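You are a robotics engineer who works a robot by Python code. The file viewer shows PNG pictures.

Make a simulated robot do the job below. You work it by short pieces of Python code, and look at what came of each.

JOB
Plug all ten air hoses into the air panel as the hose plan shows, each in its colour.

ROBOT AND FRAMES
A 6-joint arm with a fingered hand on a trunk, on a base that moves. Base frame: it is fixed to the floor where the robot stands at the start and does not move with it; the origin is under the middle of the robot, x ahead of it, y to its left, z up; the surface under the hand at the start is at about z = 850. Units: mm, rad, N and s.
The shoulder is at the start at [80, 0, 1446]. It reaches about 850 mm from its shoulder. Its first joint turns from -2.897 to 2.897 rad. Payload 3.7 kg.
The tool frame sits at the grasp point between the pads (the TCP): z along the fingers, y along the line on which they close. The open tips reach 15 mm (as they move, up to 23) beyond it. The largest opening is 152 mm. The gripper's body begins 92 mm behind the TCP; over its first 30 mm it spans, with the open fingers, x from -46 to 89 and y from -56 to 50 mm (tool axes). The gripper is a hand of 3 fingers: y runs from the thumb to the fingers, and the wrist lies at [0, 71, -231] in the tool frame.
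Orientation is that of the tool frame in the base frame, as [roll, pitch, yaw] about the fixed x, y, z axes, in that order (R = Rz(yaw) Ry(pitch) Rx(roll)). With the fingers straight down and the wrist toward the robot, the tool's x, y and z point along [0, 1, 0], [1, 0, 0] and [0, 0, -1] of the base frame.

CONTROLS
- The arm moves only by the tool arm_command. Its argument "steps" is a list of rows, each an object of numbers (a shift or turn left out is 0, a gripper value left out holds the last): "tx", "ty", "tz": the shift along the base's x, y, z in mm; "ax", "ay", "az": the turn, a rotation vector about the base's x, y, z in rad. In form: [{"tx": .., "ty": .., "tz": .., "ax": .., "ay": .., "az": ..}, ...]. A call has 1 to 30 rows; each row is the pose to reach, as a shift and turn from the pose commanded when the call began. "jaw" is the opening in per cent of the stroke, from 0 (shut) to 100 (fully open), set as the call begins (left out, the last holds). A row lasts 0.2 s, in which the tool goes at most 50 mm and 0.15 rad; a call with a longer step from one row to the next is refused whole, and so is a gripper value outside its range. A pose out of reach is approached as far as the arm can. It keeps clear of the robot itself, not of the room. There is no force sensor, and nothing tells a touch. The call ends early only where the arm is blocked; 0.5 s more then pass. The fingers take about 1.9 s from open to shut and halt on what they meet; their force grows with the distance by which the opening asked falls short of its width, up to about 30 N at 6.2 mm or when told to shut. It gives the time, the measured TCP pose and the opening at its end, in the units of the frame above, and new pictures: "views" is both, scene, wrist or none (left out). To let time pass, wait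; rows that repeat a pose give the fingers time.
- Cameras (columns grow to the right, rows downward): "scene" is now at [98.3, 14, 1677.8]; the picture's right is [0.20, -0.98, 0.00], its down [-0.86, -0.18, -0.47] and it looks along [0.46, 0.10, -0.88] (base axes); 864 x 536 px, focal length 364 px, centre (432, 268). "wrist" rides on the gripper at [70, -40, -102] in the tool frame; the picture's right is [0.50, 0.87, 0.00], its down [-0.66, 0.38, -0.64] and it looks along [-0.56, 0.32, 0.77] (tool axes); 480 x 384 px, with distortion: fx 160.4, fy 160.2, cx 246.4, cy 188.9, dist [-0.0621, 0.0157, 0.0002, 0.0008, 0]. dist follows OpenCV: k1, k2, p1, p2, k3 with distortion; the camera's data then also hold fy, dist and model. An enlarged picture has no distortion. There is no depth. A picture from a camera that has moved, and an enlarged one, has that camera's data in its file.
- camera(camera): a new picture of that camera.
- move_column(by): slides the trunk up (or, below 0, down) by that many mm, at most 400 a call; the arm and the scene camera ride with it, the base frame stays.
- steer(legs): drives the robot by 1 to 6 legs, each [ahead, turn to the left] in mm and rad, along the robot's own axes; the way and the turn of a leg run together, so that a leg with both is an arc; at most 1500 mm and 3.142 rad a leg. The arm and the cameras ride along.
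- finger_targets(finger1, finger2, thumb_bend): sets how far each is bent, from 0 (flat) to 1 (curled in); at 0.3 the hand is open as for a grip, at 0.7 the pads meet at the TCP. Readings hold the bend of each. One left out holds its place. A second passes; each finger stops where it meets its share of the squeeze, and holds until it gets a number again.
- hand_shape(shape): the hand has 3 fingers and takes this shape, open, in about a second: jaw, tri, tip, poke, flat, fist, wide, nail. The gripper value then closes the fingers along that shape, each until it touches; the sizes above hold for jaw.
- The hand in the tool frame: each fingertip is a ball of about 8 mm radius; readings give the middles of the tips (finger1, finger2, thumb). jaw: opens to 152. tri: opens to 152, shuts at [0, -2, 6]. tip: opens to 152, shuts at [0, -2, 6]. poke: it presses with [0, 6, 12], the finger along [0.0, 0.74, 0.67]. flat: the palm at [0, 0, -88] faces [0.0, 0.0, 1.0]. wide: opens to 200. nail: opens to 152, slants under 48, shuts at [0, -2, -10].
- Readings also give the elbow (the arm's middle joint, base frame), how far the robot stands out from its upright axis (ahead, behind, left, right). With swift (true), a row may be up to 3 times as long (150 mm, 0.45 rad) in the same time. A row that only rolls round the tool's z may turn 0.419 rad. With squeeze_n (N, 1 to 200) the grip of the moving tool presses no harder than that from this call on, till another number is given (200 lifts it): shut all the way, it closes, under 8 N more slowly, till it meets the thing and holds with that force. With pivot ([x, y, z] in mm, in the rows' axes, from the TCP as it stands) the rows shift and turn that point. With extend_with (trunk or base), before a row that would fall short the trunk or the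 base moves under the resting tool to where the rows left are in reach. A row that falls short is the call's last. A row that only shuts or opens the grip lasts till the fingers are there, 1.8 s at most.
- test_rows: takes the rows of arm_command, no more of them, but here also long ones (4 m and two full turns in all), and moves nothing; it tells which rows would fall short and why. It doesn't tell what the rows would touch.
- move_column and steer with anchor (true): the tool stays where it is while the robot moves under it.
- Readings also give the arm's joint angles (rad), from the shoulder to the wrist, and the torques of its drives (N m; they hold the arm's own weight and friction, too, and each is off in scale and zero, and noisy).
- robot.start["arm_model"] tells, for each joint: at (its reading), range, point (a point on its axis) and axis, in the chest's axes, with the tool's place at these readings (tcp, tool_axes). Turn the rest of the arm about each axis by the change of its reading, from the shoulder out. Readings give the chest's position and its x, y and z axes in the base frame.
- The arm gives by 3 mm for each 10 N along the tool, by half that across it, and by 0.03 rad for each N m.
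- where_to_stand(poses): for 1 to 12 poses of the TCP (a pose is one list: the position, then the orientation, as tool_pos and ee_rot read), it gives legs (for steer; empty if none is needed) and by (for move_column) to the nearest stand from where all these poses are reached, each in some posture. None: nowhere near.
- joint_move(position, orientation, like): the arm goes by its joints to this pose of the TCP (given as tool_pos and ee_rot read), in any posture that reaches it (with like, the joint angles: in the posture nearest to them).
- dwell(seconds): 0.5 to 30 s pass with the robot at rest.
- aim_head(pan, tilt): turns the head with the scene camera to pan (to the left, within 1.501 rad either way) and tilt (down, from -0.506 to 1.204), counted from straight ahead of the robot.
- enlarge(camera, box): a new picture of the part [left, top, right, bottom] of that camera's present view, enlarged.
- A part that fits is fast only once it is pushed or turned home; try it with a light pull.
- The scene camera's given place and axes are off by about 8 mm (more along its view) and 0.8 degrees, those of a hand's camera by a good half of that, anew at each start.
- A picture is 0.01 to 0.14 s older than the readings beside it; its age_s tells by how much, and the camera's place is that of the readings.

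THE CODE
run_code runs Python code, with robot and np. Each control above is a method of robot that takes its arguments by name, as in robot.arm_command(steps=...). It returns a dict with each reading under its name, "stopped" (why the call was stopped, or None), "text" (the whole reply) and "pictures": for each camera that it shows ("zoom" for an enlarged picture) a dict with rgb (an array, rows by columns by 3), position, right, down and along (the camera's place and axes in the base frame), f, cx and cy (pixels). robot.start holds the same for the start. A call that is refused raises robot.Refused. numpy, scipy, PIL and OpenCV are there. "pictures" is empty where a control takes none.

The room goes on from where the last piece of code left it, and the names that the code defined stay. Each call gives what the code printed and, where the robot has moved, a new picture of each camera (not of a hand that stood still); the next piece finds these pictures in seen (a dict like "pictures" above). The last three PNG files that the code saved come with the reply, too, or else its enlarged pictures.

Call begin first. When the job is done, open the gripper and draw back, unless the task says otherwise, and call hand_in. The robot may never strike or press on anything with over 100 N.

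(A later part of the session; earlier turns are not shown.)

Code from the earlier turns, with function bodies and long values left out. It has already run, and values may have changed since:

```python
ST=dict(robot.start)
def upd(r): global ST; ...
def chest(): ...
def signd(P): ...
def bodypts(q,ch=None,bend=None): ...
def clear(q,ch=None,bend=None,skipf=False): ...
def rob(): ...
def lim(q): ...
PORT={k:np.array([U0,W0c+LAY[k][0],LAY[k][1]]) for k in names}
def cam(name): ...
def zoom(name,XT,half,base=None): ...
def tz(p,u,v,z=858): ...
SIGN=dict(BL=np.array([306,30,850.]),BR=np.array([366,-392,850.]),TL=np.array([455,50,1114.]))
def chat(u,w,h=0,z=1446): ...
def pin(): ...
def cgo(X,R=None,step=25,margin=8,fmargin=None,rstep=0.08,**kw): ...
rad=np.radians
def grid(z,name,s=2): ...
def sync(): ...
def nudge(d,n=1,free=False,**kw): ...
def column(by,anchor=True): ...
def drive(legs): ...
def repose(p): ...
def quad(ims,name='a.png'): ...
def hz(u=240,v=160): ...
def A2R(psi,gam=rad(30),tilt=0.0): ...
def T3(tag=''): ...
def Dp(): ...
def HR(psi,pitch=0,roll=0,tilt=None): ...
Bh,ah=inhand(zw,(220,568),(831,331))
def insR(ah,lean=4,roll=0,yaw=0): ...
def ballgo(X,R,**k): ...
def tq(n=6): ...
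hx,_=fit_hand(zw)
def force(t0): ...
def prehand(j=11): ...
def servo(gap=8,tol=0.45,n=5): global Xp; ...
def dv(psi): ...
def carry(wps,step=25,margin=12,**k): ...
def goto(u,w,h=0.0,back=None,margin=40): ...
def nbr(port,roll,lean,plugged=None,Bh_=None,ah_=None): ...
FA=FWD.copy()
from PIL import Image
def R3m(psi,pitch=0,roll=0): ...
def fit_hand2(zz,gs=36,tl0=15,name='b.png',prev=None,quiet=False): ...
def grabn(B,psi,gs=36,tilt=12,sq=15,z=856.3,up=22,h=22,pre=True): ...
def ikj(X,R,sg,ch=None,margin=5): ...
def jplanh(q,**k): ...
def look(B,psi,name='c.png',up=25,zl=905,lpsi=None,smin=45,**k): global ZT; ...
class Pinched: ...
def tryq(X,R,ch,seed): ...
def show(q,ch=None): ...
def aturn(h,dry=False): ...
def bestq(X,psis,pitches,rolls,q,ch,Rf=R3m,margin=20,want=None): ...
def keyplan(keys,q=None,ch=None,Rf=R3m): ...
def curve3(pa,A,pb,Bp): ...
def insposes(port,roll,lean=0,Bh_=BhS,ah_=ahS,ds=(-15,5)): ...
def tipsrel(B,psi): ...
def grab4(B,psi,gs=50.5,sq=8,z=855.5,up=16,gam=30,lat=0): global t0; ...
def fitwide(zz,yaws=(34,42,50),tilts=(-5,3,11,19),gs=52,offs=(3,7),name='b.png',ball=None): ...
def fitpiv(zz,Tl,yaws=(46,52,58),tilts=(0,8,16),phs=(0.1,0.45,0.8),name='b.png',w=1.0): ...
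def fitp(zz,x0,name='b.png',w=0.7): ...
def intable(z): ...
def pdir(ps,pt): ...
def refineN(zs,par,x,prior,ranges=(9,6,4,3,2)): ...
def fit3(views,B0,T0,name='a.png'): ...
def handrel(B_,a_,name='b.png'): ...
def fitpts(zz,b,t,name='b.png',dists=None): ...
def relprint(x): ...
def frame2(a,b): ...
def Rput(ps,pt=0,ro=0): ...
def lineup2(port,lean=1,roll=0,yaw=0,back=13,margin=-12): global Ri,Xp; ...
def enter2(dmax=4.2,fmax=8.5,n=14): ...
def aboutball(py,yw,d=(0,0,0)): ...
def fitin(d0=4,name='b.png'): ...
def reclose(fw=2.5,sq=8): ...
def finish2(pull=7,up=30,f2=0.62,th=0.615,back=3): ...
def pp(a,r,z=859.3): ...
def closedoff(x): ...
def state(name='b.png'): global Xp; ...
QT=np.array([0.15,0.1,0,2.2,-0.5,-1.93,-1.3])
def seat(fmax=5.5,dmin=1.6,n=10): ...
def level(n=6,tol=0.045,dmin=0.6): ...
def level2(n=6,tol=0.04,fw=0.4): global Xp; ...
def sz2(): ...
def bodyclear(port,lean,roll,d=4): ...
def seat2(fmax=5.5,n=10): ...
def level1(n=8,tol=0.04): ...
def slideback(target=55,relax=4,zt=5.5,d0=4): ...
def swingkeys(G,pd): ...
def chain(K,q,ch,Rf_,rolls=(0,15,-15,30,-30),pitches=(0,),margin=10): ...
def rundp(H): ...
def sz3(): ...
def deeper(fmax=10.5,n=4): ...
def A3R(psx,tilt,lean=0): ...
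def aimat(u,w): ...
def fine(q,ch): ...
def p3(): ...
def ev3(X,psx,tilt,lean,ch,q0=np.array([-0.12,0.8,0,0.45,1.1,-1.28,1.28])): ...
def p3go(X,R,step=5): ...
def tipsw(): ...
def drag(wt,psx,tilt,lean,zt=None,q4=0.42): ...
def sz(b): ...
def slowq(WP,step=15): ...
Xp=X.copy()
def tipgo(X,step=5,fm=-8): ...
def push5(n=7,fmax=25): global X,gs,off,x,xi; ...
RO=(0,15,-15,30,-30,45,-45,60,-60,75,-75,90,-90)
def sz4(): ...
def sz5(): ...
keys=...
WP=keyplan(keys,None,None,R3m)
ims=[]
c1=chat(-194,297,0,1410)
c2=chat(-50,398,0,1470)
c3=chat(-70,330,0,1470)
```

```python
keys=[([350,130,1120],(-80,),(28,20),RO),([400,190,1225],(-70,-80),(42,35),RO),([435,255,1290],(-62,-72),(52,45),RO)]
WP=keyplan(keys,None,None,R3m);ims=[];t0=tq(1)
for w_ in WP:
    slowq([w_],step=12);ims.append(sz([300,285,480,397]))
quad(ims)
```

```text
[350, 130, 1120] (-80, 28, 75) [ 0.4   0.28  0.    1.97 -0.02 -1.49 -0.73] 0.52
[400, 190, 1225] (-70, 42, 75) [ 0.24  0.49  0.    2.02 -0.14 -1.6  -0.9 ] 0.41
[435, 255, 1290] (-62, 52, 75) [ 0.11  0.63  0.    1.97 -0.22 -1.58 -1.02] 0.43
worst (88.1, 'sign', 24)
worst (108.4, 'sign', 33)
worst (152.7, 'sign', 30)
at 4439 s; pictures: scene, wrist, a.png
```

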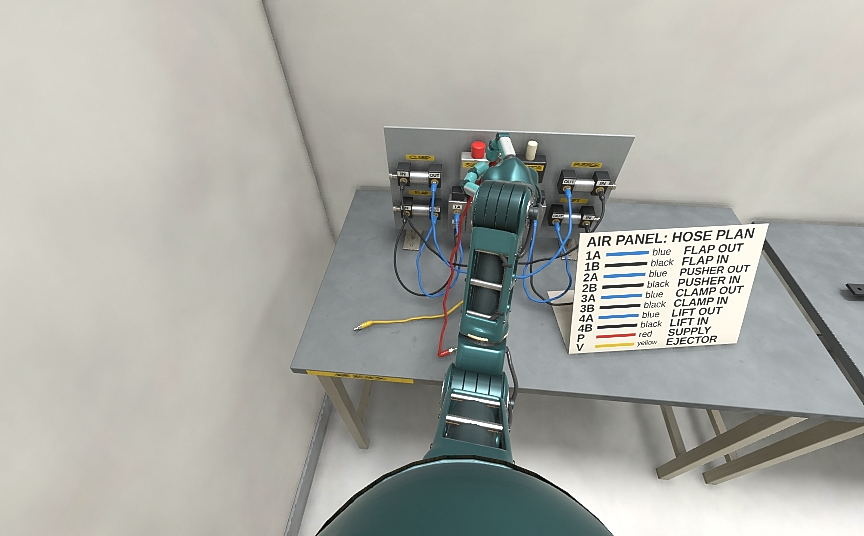

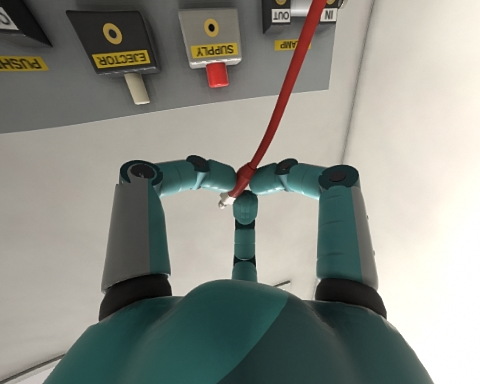

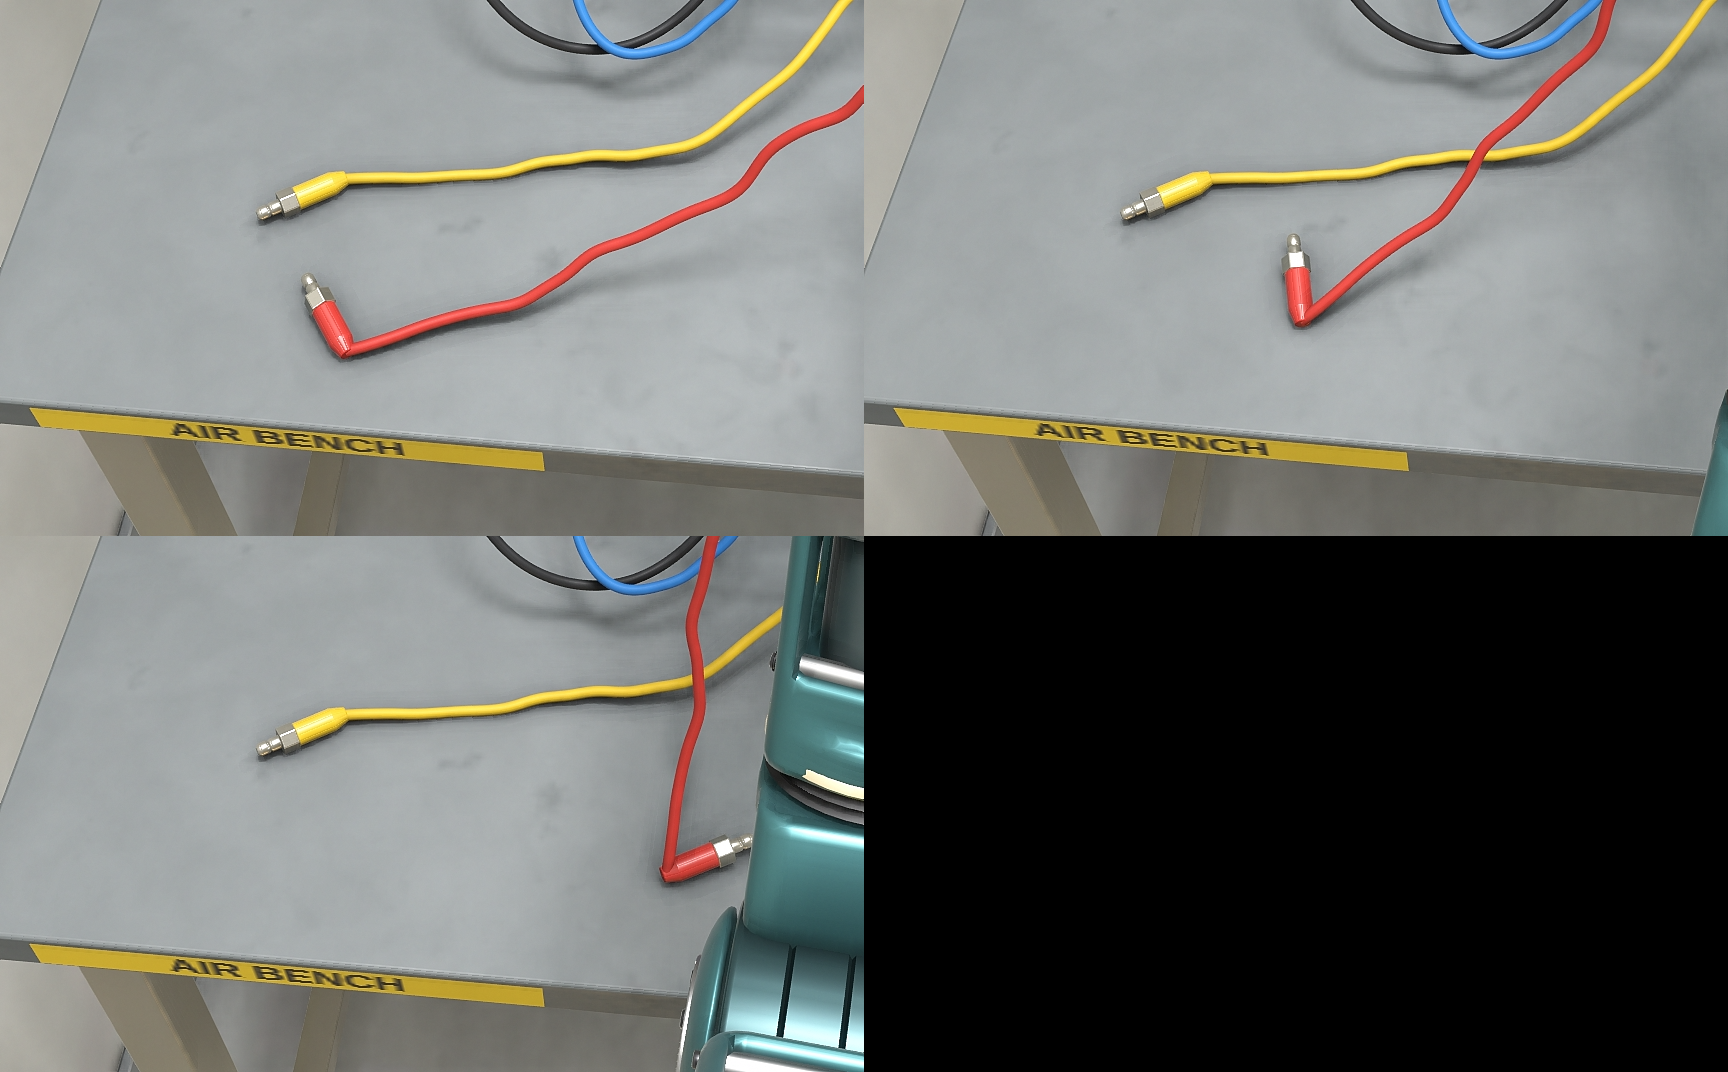

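```python
def sg(q,c): A=bodypts(q,c);d=signd(A[:,:3])-A[:,3];return round(d.min()),int(d.argmin())
for bu in (-215,-240):
  c1=chat(bu,297,0,1410)
  for u,w,ps,ro in ((290,62,-90,15),(290,62,-90,25),(280,60,-90,15),(280,60,-90,25),(280,60,-100,20),(275,55,-85,20),(300,70,-100,25)):
    X=np.array([u,w,866.]);R=R3m(ps,0,ro);q,e=tryq(X,R,c1,[0.4,0.7,0,0.7,-0.3,-1.8,-0.6]);Bx=X+21*dv(rad(ps));Gx=Bx-39.5*dv(rad(ps));Gx[2]=858
    q2,e2=tryq(Gx,HR(ps,0,0,0),c2,[0.5,0.3,0,1.1,-0.7,-1.5,-1.3])
    with Pinched(): o=sg(q2,c2)
    print(bu,u,w,ps,ro,round(e,1),round(lim(q),2),sg(q,c1),clear(q,c1),o)
```

```text
-215 290 62 -90 15 0.0 0.17 (1, 23) (0.8, 'sign', 23) (18, 21)
-215 290 62 -90 25 0.0 0.2 (5, 23) (-2.6, 'table', 33) (18, 21)
-215 280 60 -90 15 0.0 0.14 (9, 24) (3.1, 'table', 33) (15, 21)
-215 280 60 -90 25 0.0 0.18 (12, 24) (-2.6, 'table', 33) (15, 21)
-215 280 60 -100 20 0.0 0.13 (13, 24) (0.2, 'table', 33) (8, 21)
-215 275 55 -85 20 0.0 0.16 (12, 24) (0.2, 'table', 33) (15, 21)
-215 300 70 -100 25 0.0 0.19 (3, 23) (-2.6, 'table', 33) (20, 20)
-240 290 62 -90 15 0.0 0.35 (1, 23) (0.9, 'sign', 23) (18, 21)
-240 290 62 -90 25 0.0 0.27 (5, 23) (-2.6, 'table', 33) (18, 21)
-240 280 60 -90 15 0.0 0.26 (9, 24) (3.1, 'table', 33) (15, 21)
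-240 280 60 -90 25 0.0 0.24 (12, 24) (-2.6, 'table', 33) (15, 21)
-240 280 60 -100 20 0.0 0.21 (13, 24) (0.2, 'table', 33) (8, 21)
-240 275 55 -85 20 0.0 0.24 (12, 24) (0.2, 'table', 33) (15, 21)
-240 300 70 -100 25 0.0 0.27 (3, 23) (-2.6, 'table', 33) (20, 20)
at 4439 s; pictures: none, as the robot has not moved
```

```python
keys=[([370,260,1255],(-80,-70),(48,42),RO),([330,190,1170],(-88,-80),(36,28),RO),([305,125,1075],(-92,-85),(24,18),RO),([305,105,1000],(-90,-85),(14,10),RO)]
WP=keyplan(keys,None,None,R3m);ims=[]
for w_ in WP:
    slowq([w_],step=12);ims.append(sz([300,285,480,397]))
quad(ims)
```

```text
[370, 260, 1255] (-80, 48, 90) [ 0.06  0.34  0.    2.21 -0.3  -1.46 -0.78] 0.35
[330, 190, 1170] (-88, 36, 75) [ 0.11  0.26  0.    2.2  -0.41 -1.68 -0.56] 0.33
[305, 125, 1075] (-92, 24, 60) [ 0.27  0.26  0.    2.01 -0.31 -1.8  -0.44] 0.2
[305, 105, 1000] (-90, 14, 60) [ 0.42  0.22  0.    1.8  -0.07 -1.6  -0.47] 0.41
worst (187.8, 'parts2', 33)
worst (173.3, 'sign', 33)
worst (125.8, 'sign', 24)
worst (82.7, 'sign', 24)
at 4451 s; pictures: scene, wrist, a.png
```

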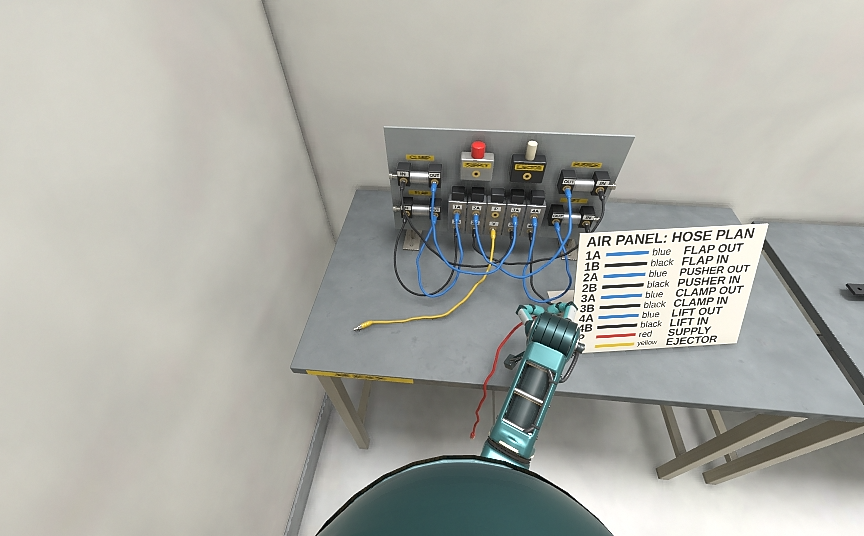

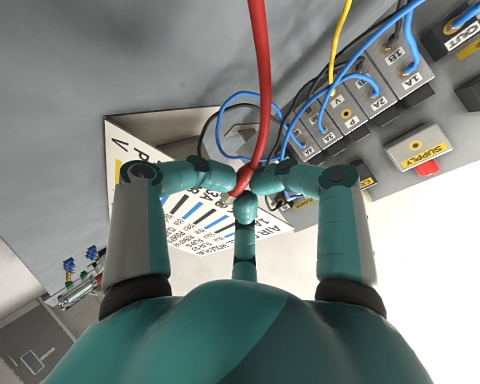

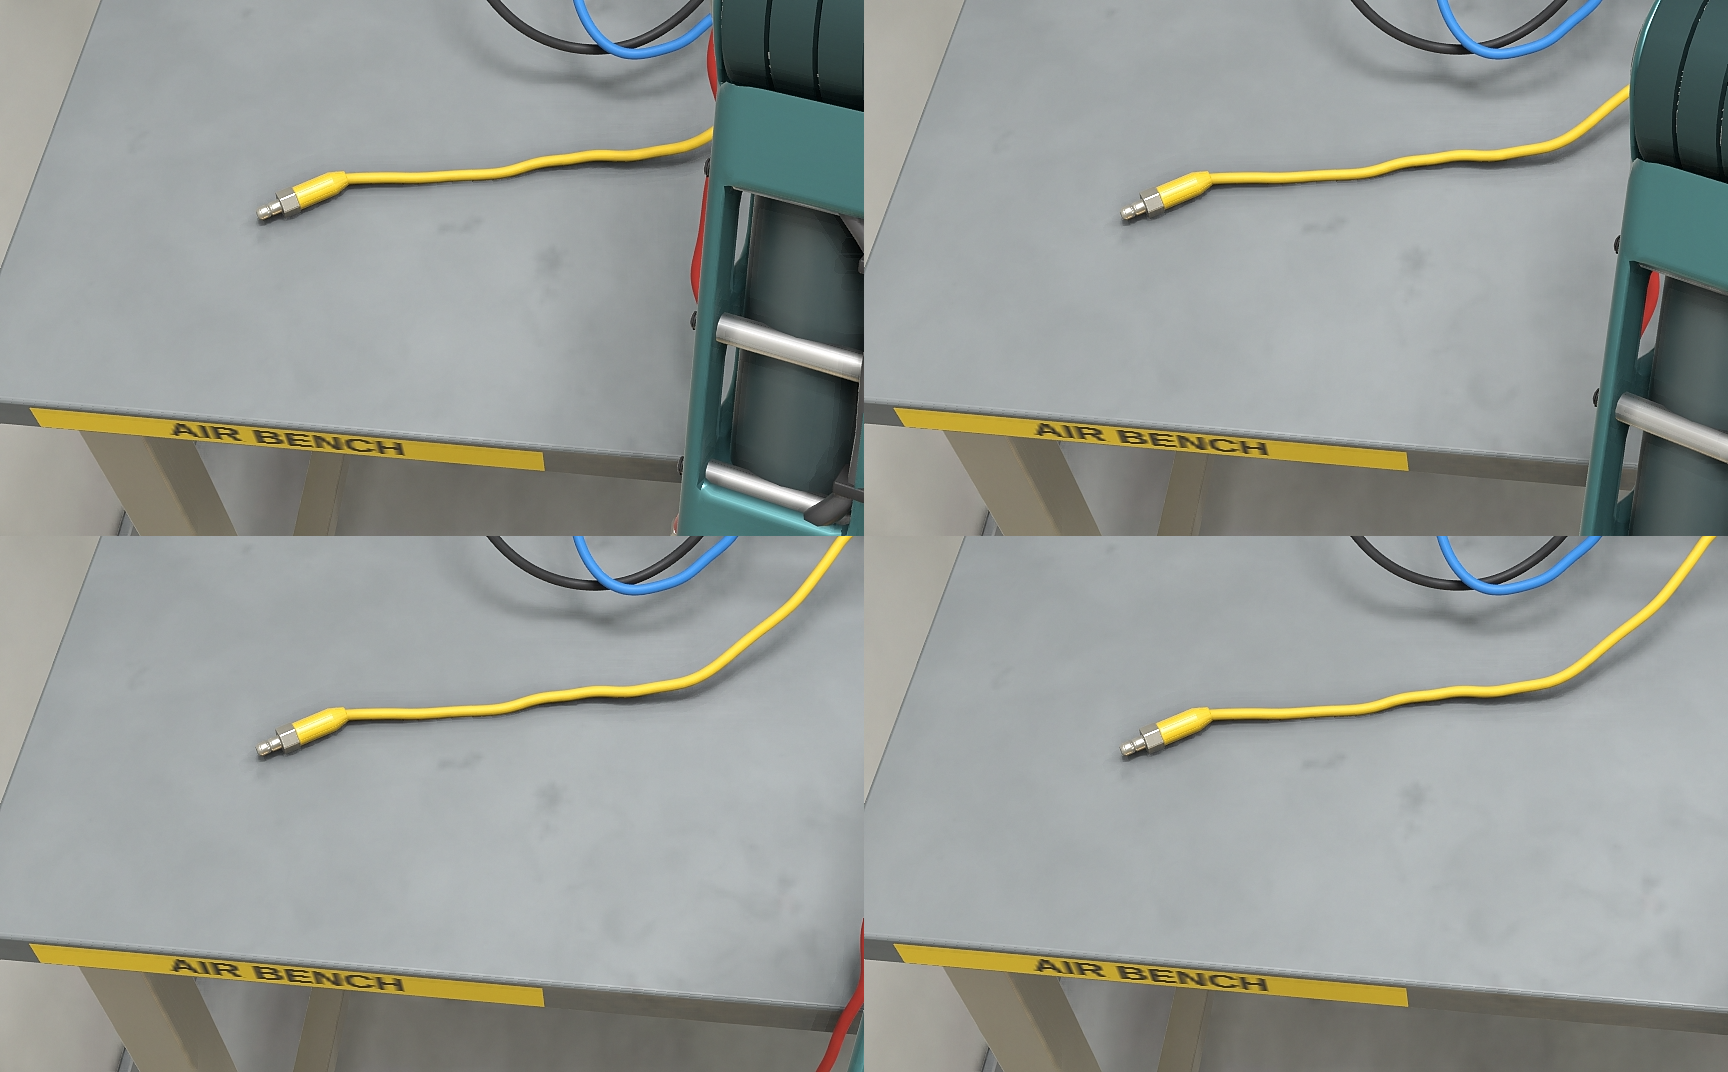

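```python
WP=keyplan([([295,140,1080],(-88,-80),(26,20),RO),([290,200,1160],(-85,-75),(40,34),RO)],None,None,R3m);slowq(WP,step=12)
drive([[-150,0]]);upd(robot.dwell(seconds=2));print(rob().round(2),pin()[0].round(),Dp())
keys=[([150,320,1270],(-80,-70),(55,48),RO),([150,440,1370],(-70,-60),(68,62),RO),([155,540,1450],(-60,-50),(76,72),RO)]
WP=keyplan(keys,None,None,R3m)
```

```text
[295, 140, 1080] (-88, 26, 75) [ 0.36  0.07  0.    2.1  -0.12 -1.44 -0.56] 0.47
[290, 200, 1160] (-85, 40, 90) [ 0.26 -0.02  0.    2.29 -0.14 -1.23 -0.7 ] 0.27
worst (92.1, 'sign', 24)
[-401.45  292.5     0.02] [ 144.  199. 1158.] 25.7
[150, 320, 1270] (-80, 55, 90) [-0.19  0.22  0.    2.48 -0.58 -1.58 -0.82] 0.08
[150, 440, 1370] (-70, 68, 90) [-0.5   0.54  0.    2.45 -0.81 -1.72 -1.16] 0.11
[155, 540, 1450] (-60, 76, 90) [-0.66  0.81  0.    2.27 -0.83 -1.69 -1.34] 0.29
at 4462 s; pictures: scene, wrist
```

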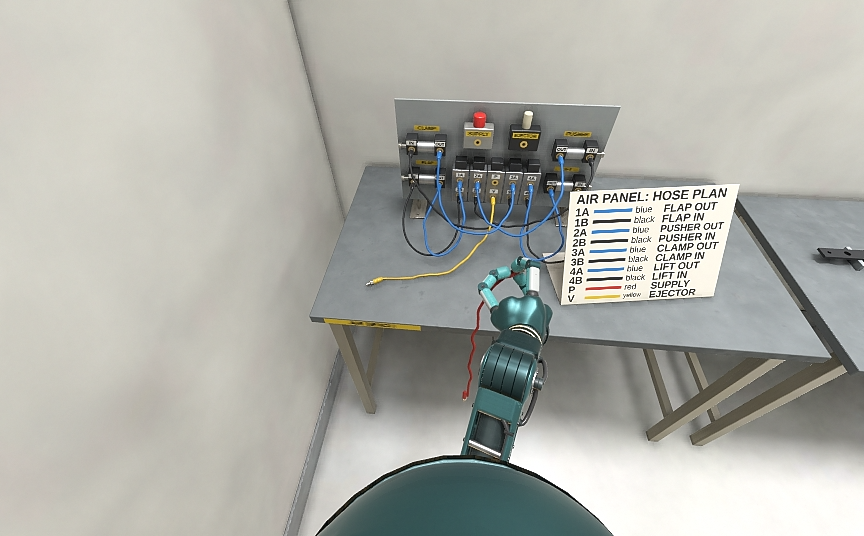

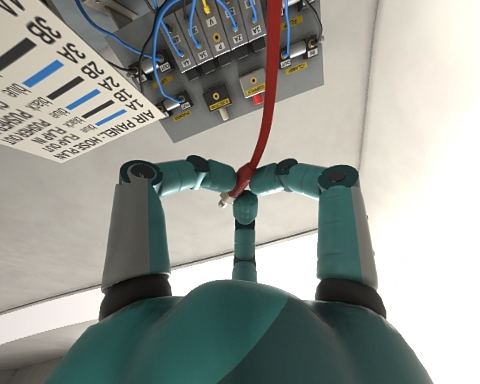

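```python
t0=tq(1)
for w_ in WP:
    slowq([w_],step=10);upd(robot.dwell(seconds=1));print(pin()[0].round(),Dp())
upd(robot.dwell(seconds=2));Image.fromarray(cam('scene')['rgb']).save('a.png')
drive([[145,-0.02]]);upd(robot.dwell(seconds=3));print(rob().round(2),pin()[0].round())
```

```text
worst (270.6, 'table', 44)
[ 150.  320. 1271.] 25.7
worst (328.3, 'wallL', 12)
[ 150.  440. 1370.] 25.7
worst (240.8, 'wallL', 12)
[ 155.  540. 1450.] 25.7
[-260.99  290.82   -0.  ] [ 305.  531. 1451.]
at 4489 s; pictures: scene, wrist, a.png
```

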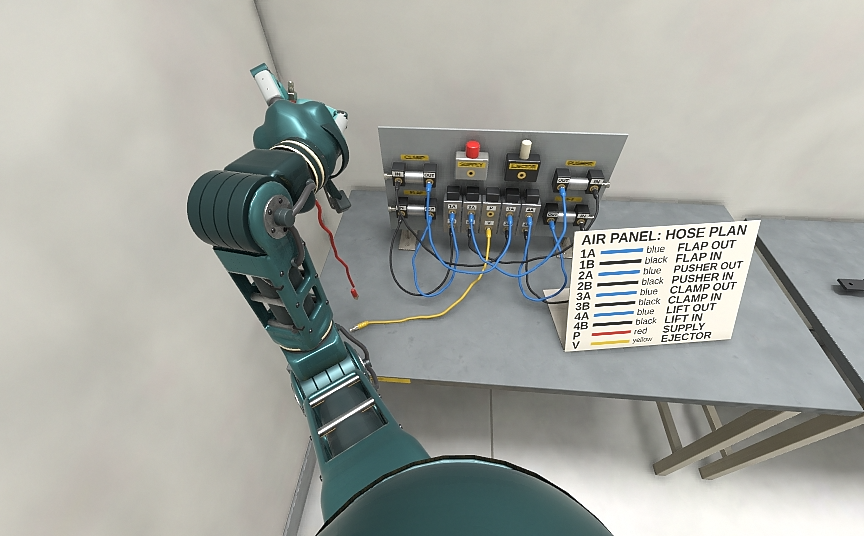

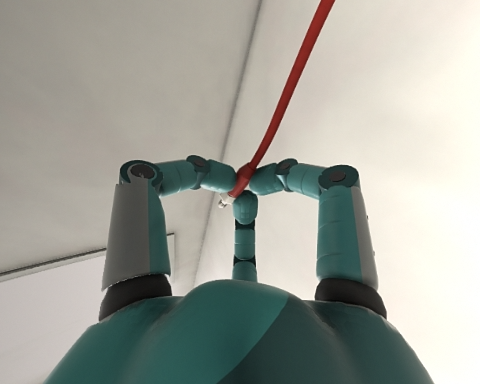

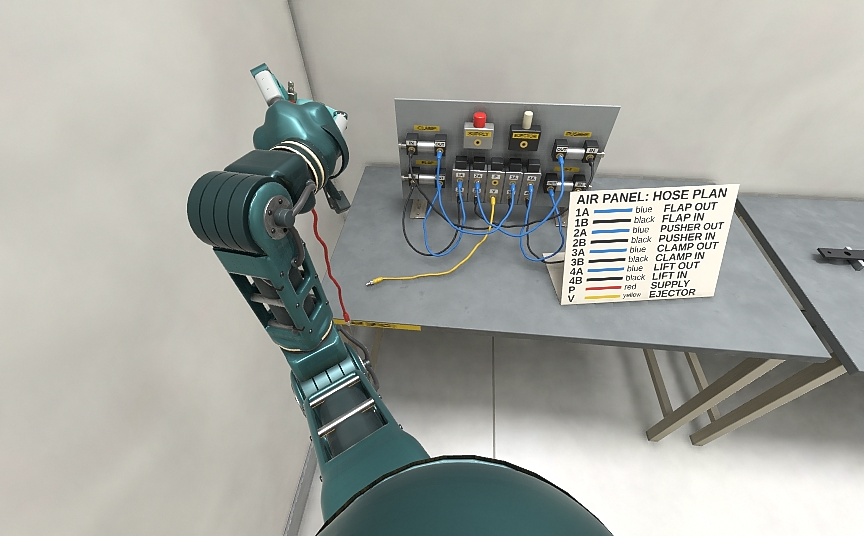

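```python
keys=[([322,605,1430],(-60,),(74,),(90,)),([322,600,1390],(-60,),(73,),(90,)),([322,555,1352],(-66,),(68,),(90,)),([320,480,1308],(-75,),(60,),(90,)),([318,385,1250],(-84,),(50,),(90,)),
([316,285,1165],(-88,),(38,),(75,90)),([318,190,1050],(-85,),(22,14),RO),([324,140,945],(-78,-74),(8,4),RO)]
WP=keyplan(keys,None,None,R3m);assert len(WP)==8
slowq(WP[:1],step=5);upd(robot.dwell(seconds=12));slowq(WP[1:2],step=5);upd(robot.dwell(seconds=1));ims=[sz([280,275,460,387])]
for ww in (WP[2:4],WP[4:6]):
    slowq(ww,step=16);ims.append(sz([280,275,460,387]))
quad(ims)
```

```text
[322, 605, 1430] (-60, 74, 90) [-0.77  0.82  0.    2.04 -0.9  -1.57 -1.13] 0.43
[322, 600, 1390] (-60, 73, 90) [-0.76  0.71  0.    2.06 -0.89 -1.53 -1.05] 0.48
[322, 555, 1352] (-66, 68, 90) [-0.72  0.6   0.    2.13 -0.92 -1.57 -0.93] 0.44
[320, 480, 1308] (-75, 60, 90) [-0.63  0.46  0.    2.22 -0.92 -1.63 -0.77] 0.35
[318, 385, 1250] (-84, 50, 90) [-0.45  0.28  0.    2.28 -0.8  -1.61 -0.55] 0.28
[316, 285, 1165] (-88, 38, 75) [-0.23  0.22  0.    2.21 -0.66 -1.76 -0.39] 0.25
[318, 190, 1050] (-85, 22, 60) [ 0.13  0.21  0.    1.98 -0.28 -1.74 -0.4 ] 0.26
[324, 140, 945] (-78, 8, 45) [ 0.34  0.38  0.    1.49 -0.07 -1.72 -0.57] 0.29
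worst (174.6, 'wallL', 12)
worst (175.8, 'wallL', 12)
worst (190.6, 'wallL', 12)
worst (236.2, 'table', 44)
at 4520 s; pictures: scene, wrist, a.png
```

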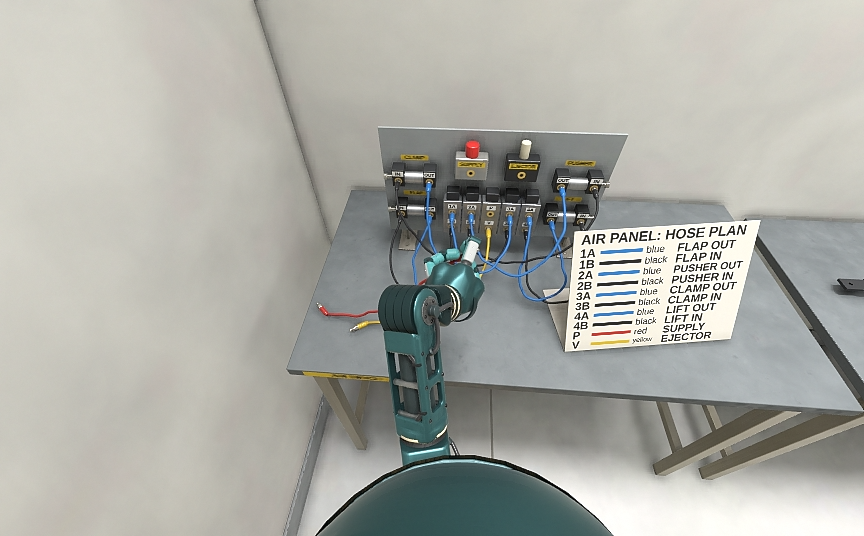

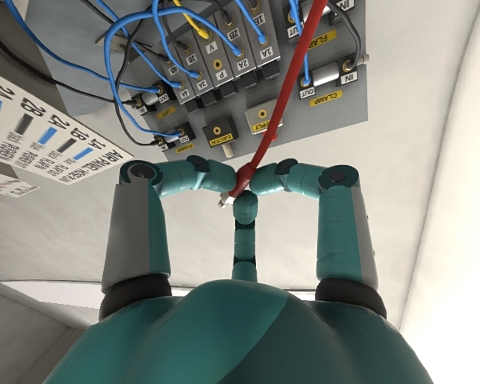

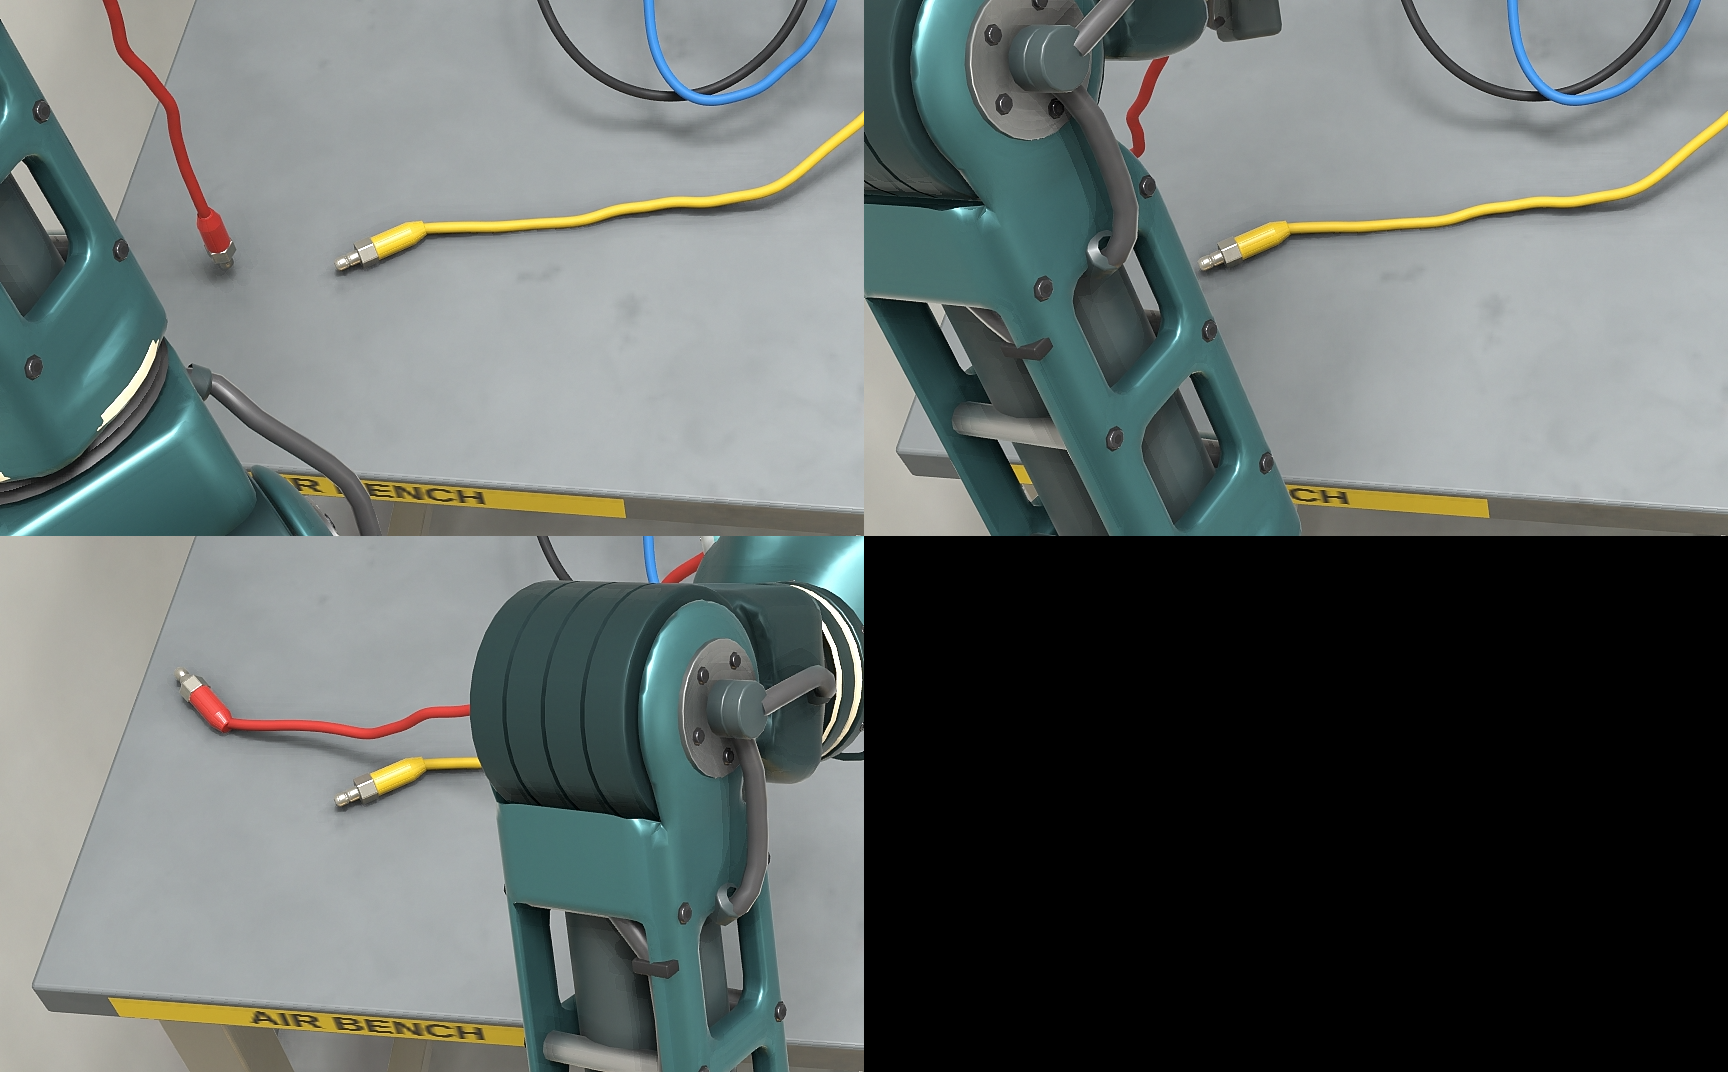

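```python
slowq(WP[6:],step=12);print(pin()[0].round(),Dp())
r=upd(robot.steer(legs=[[62.0,0.0]],anchor=True));sync();print(rob().round(2),pin()[0].round(),r['stopped'])
WP2=keyplan([([328,138,905],(-72,-68),(2,),(22,15)),([330,134,880],(-68,),(0,),(8,10,5))],None,None,R3m);assert len(WP2)==2
slowq(WP2,step=10);cgo(np.array([330,132,868.]),R3m(-68,0,5),step=6,margin=-12,fmargin=-25);nudge([0,0,-7],2);print(tipsw().round(1))
upd(robot.arm_command(steps=[{}]*3,jaw=14));ims=[hz(245,180)['rgb']];nudge([0,0,22],3);ims+=[hz(245,170)['rgb']];quad(ims);FWD=FA
```

```text
worst (63.2, 'table', 30)
[324. 140. 945.] 25.7
[-195.3   291.32    0.  ] [323. 140. 945.] None
[328, 138, 905] (-68, 2, 22) [ 0.33  0.48  0.    1.27 -0.25 -1.96 -0.78] 0.05
[330, 134, 880] (-68, 0, 10) [ 0.28  0.67  0.    0.81 -0.33 -1.89 -0.71] 0.11
worst (20.0, 'table', 33)
Traceback (most recent call last):
  File "code745", line 4, in <module>
    slowq(WP2,step=10);cgo(np.array([330,132,868.]),R3m(-68,0,5),step=6,margin=-12,fmargin=-25);nudge([0,0,-7],2);print(tipsw().round(1))
                                                                                                ~~~~~^^^^^^^^^^^^
  File "code44", line 20, in nudge
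    p,R=toolT();return runposes([(p+np.array(d,float)*(i+1)/n,R) for i in range(n)],free=free,**kw)
                       ~~~~~~~~^^^^^^^^^^^^^^^^^^^^^^^^^^^^^^^^^^^^^^^^^^^^^^^^^^^^^^^^^^^^^^^^^^^^
  File "code57", line 2, in runposes
    track(poses)
    ~~~~~^^^^^^^
  File "code30", line 14, in track
    assert e<1.0,('unreachable',p.round(),q2.round(2),e)
           ^^^^^
AssertionError: ('unreachable', array([332., 139., 851.]), array([ 0.26,  0.94,  0.  ,  0.16, -0.35, -1.6 , -0.57]), np.float64(2.202276623736388))
at 4537 s; pictures: scene, wrist
```

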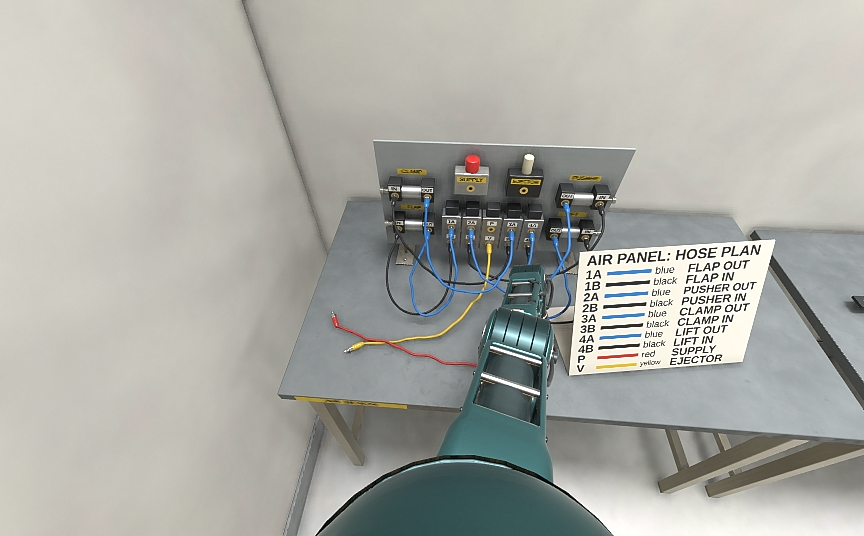

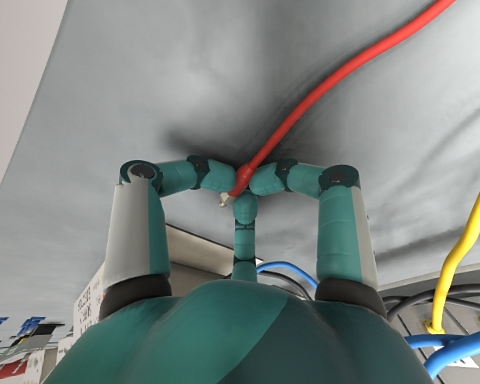

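```python
print(tipsw().round(1));column(862.5-tipsw()[:,2].min(),anchor=False);print(tipsw().round(1))
upd(robot.arm_command(steps=[{}]*3,jaw=14));ims=[hz(245,180)['rgb']];column(1470-chest()[0][2],anchor=False);ims+=[cam('wrist')['rgb']];quad(ims);FWD=FA
zr=zoom('wrist',[332,125,857],45);grid(zr,'b.png',1.5)
```

```text
[[333.3 150.8 870.7]
 [341.1 130.3 871.1]
 [315.6 132.2 868.6]]
[[331.3 151.2 864.5]
 [339.  130.6 864.9]
 [313.5 132.6 862.4]]
at 4540 s; pictures: scene, wrist, a.png, b.png
```

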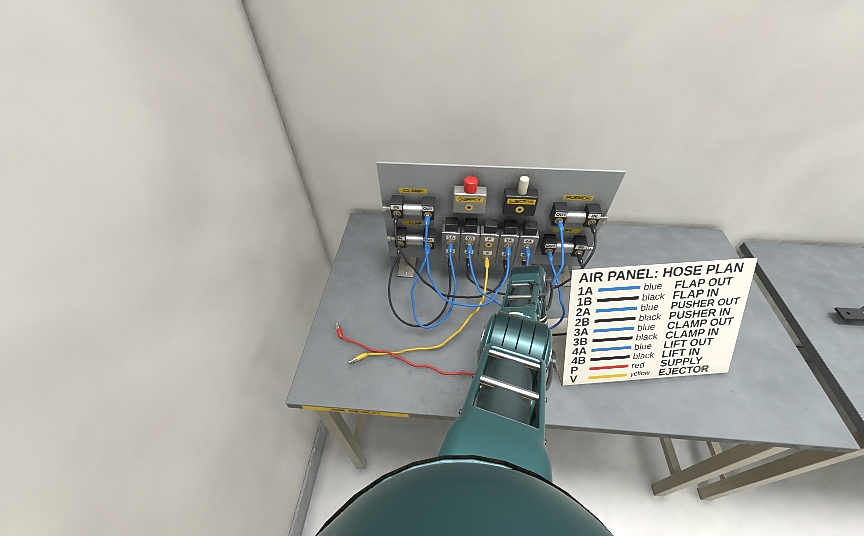

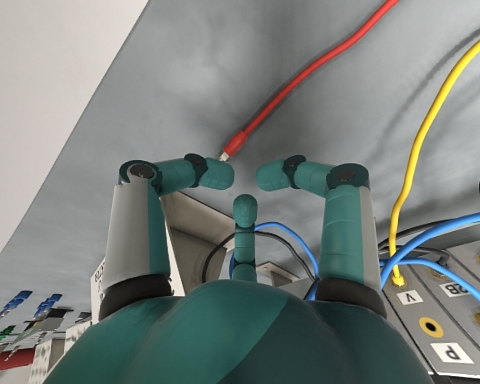

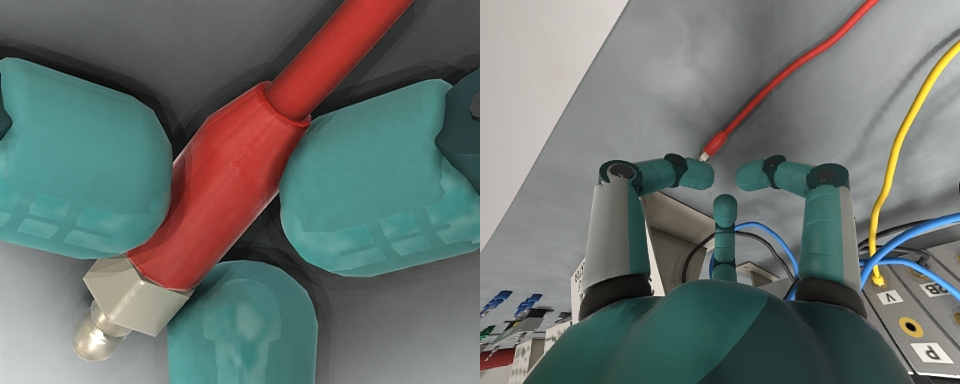

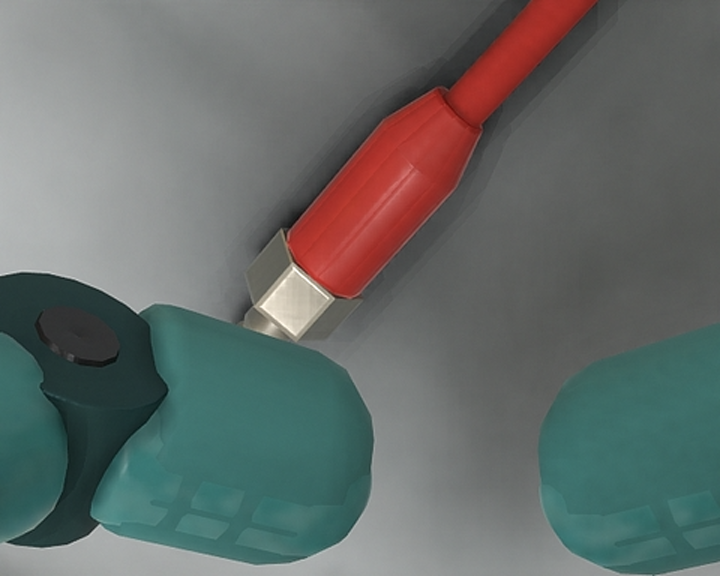

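```python
zr=repose(zr);Tl=tz(zr,465/1.5,105/1.5,856.6);Hx=tz(zr,300/1.5,290/1.5,858);psi=np.arctan2(*(Hx-Tl)[1::-1]);B=Tl+47.7*dv(psi);print(B.round(1),np.degrees(psi))
HB=[([400,-60,850],[619,490,1130]),([230,100,850],[420,680,880])]
jplanh(QT);goto(-50,398,0);prehand(14)
Rg=A2R(psi,rad(30),0);G=B-39.5*dv(psi)+[0,0,75]
b=ikj(G,Rg,-1);print(b);jplanh(b[1]);sync()
B,psi=look(B,psi,up=15)
```

```text
[327.5 106.8 856.6] -80.3937261572234
rob [-49.45 397.8   -0.02]
32.2 4554.4 27.7 [1.0, 0.71, 0.56] [[-18.3, -10.9, -47.4], [-15.8, 8.7, -9.4], [0.5, -19.1, -10.2]]
(0.11, array([ 0.513,  0.29 ,  0.   ,  1.413, -0.691, -1.898, -1.383]))
table fit [328.2 105.1 856.7] psi -79.4 pitch -0.3 score 74
at 4564 s; pictures: scene, wrist, c.png
```

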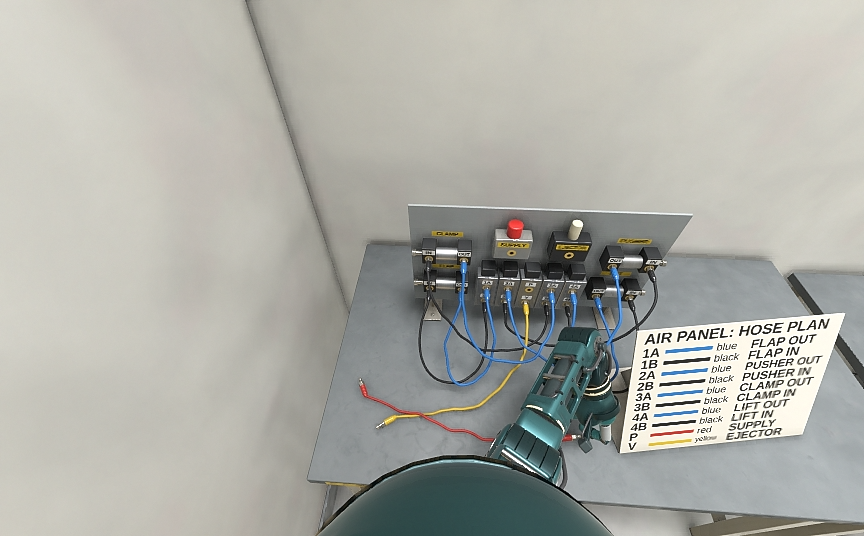

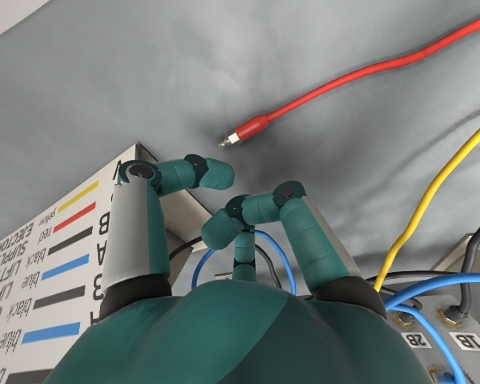

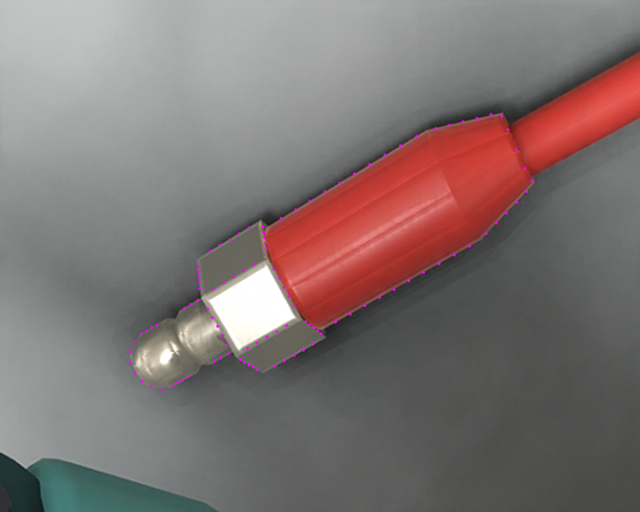

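```python
s=grabn(B,psi,gs=39.5,tilt=0,sq=15,z=856.6,up=22,h=25,pre=False);print(Dp());assert s>35 and Dp()>22
carry([([326,150,925],-68,2,0),([348,172,1005],-50,6,0),([412,198,1075],-25,10,0),([505,216,1070],-3,10,0)],margin=8)
s=fit_hand2(hz(218,192),39,0,prev=hx);T3(Dp());print(pin()[0].round(),np.round(ST['joint angles'],2))
for ln in (3,6,9): print(ln,bodyclear('P',ln,0),[(ro,nbr('P',ro,ln)) for ro in (-4,0,4,8)])
```

```text
dz [1.2 0.5 0.9]
25.3 4566.7 6.0 [0.83, 0.72, 0.59] [[-4.7, -2.8, -20.8], [-12.7, 8.0, -9.4], [0.2, -13.8, -8.9]]
24.1 4567.6 1.6 [0.85, 0.73, 0.6] [[-8.5, -5.1, -21.7], [-12.7, 7.2, -10.0], [0.5, -12.9, -11.5]]
23.8 4570.4 26.1 [1.0, 0.72, 0.93] [[-19.3, -10.9, -46.9], [-12.8, 7.9, -10.4], [0.2, -12.0, -10.6]]
hand fit [-36.5 -23.8  -8.6] yaw 35.4 tilt -3.5 gs 37.0 off [-0.1 -0.3  4.1] score 49
23.8
[([326.0, 150.0, 925.0], -68, 2, 0, 0.25), ([348.0, 172.0, 1005.0], -50, 6, 0, 0.22), ([412.0, 198.0, 1075.0], -25, 10, 0, 0.26), ([505.0, 216.0, 1070.0], -3, 10, 0, 0.42)] [ 0.27  0.42  0.    1.7  -0.46 -1.46 -2.38]
hand fit [-36.5 -23.9  -9.6] yaw 36.6 tilt -5.7 gs 37.0 off [-0.6  0.   4.5] score 48
23.8 4574.8 26.1 [1.0, 0.72, 0.93] [[-19.3, -10.9, -46.9], [-12.8, 7.9, -10.4], [0.2, -12.0, -10.6]]
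[ 505.  216. 1070.] [ 0.26  0.42  0.    1.7  -0.46 -1.46 -2.38]
3 ((-3.3, 'parts', 37), (-3.3, 'parts', 37), 0.65) [(-4, (-1.4, '2A', 12)), (0, (1.7, '2A', 12)), (4, (1.0, '3A', 21)), (8, (-1.8, '3A', 21))]
6 ((2.6, 'parts2', 37), (0.5, 'parts', 30), 0.66) [(-4, (-2.5, '2A', 12)), (0, (0.6, '2A', 12)), (4, (0.3, '3A', 21)), (8, (-2.4, '3A', 21))]
9 ((8.3, 'parts2', 37), (1.7, 'parts', 30), 0.67) [(-4, (-3.5, '2A', 12)), (0, (-0.6, '2A', 12)), (4, (-0.3, '3A', 21)), (8, (-2.9, '3A', 21))]
at 4575 s; pictures: scene, wrist, a.png, b.png
```

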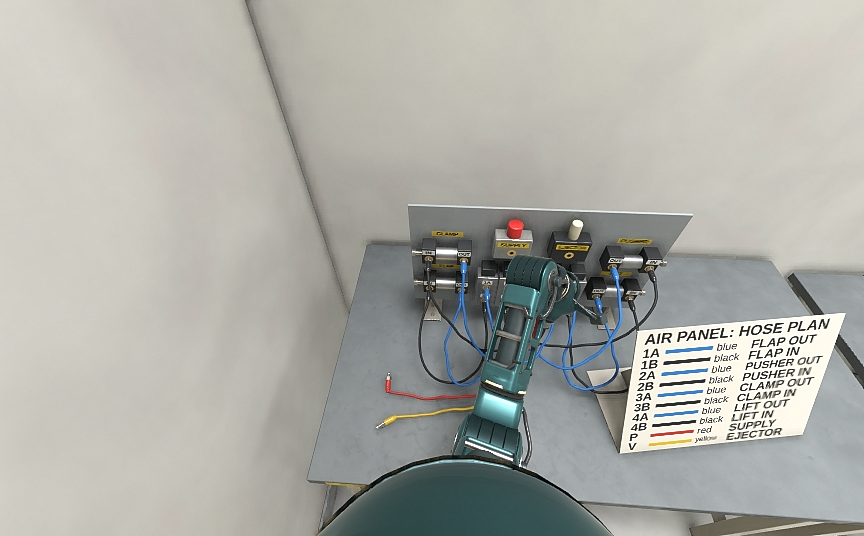

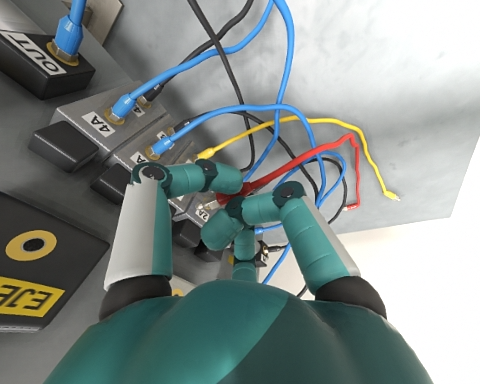

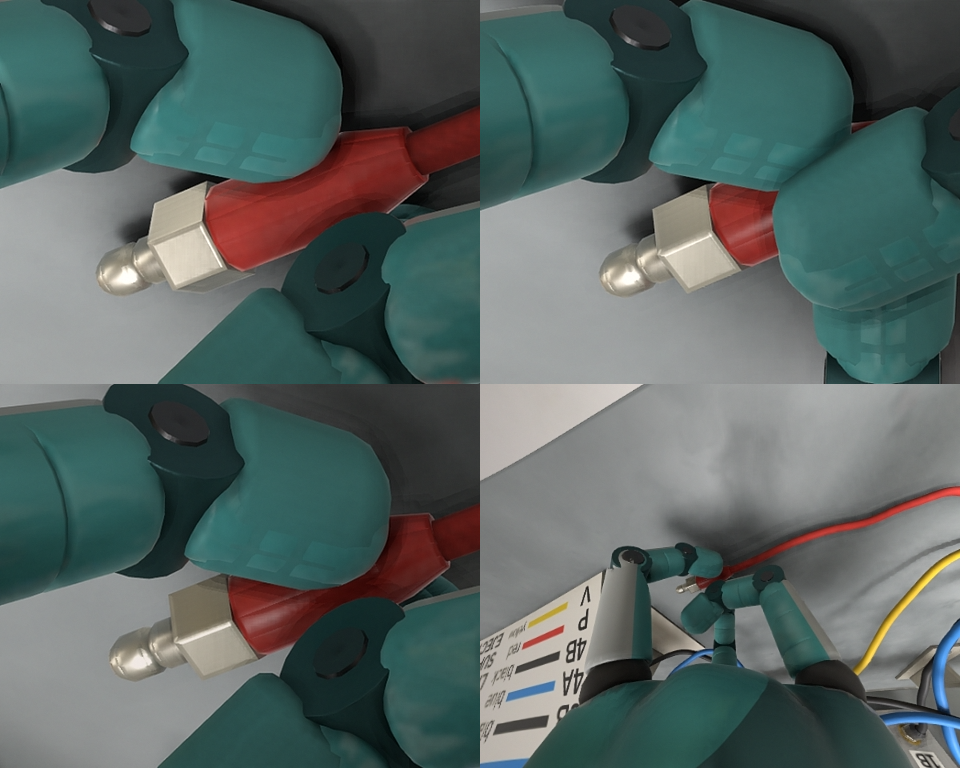

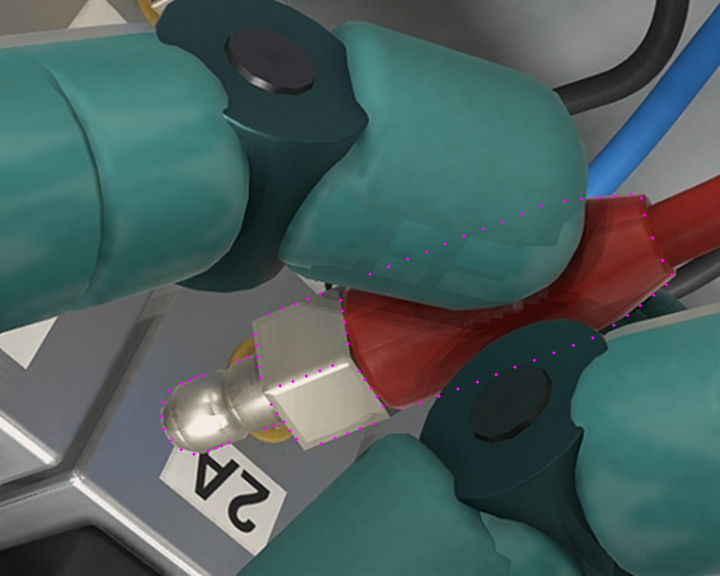

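```python
Ri=insR(ah,5,2,0);ballgo(PORT['P']+[-26,0,30],Ri,step=10,margin=-12,fmargin=-25);t0=tq(1)
ballgo(PORT['P']+[-22,0,12],Ri,step=6,margin=-12,fmargin=-25);print(force(t0).round(0))
lineup2('P',5,2,0,13);print(force(t0).round(0));tq0=tq(2);print(servo(),Xp.round(1),PORT['P'].round(1));quad([hz(205,200)['rgb'],cam('wrist')['rgb']])
```

```text
[ 2. -0. -1.]
ring [ 616.6  215.8 1006.2] 52
hand fit [-36.  -24.2  -9.8] yaw 36.8 tilt -4.9 gs 36.8 off [-0.3 -0.2  3.8] score 49
dir [ 0.99 -0.01  0.17]
[ 3. -1. -1.]
servo err [ 1.6  0.2 -0.3]
servo err [ 0.8  0.4 -0.2]
servo err [-0.4  0.5  0. ]
servo err [-0.6  0.5 -0.2]
servo err [-0.5  0.1 -0.1]
True [ 617.1  217.2 1005.4] [ 618.9  215.8 1006.7]
at 4583 s; pictures: scene, wrist, b.png, a.png
```

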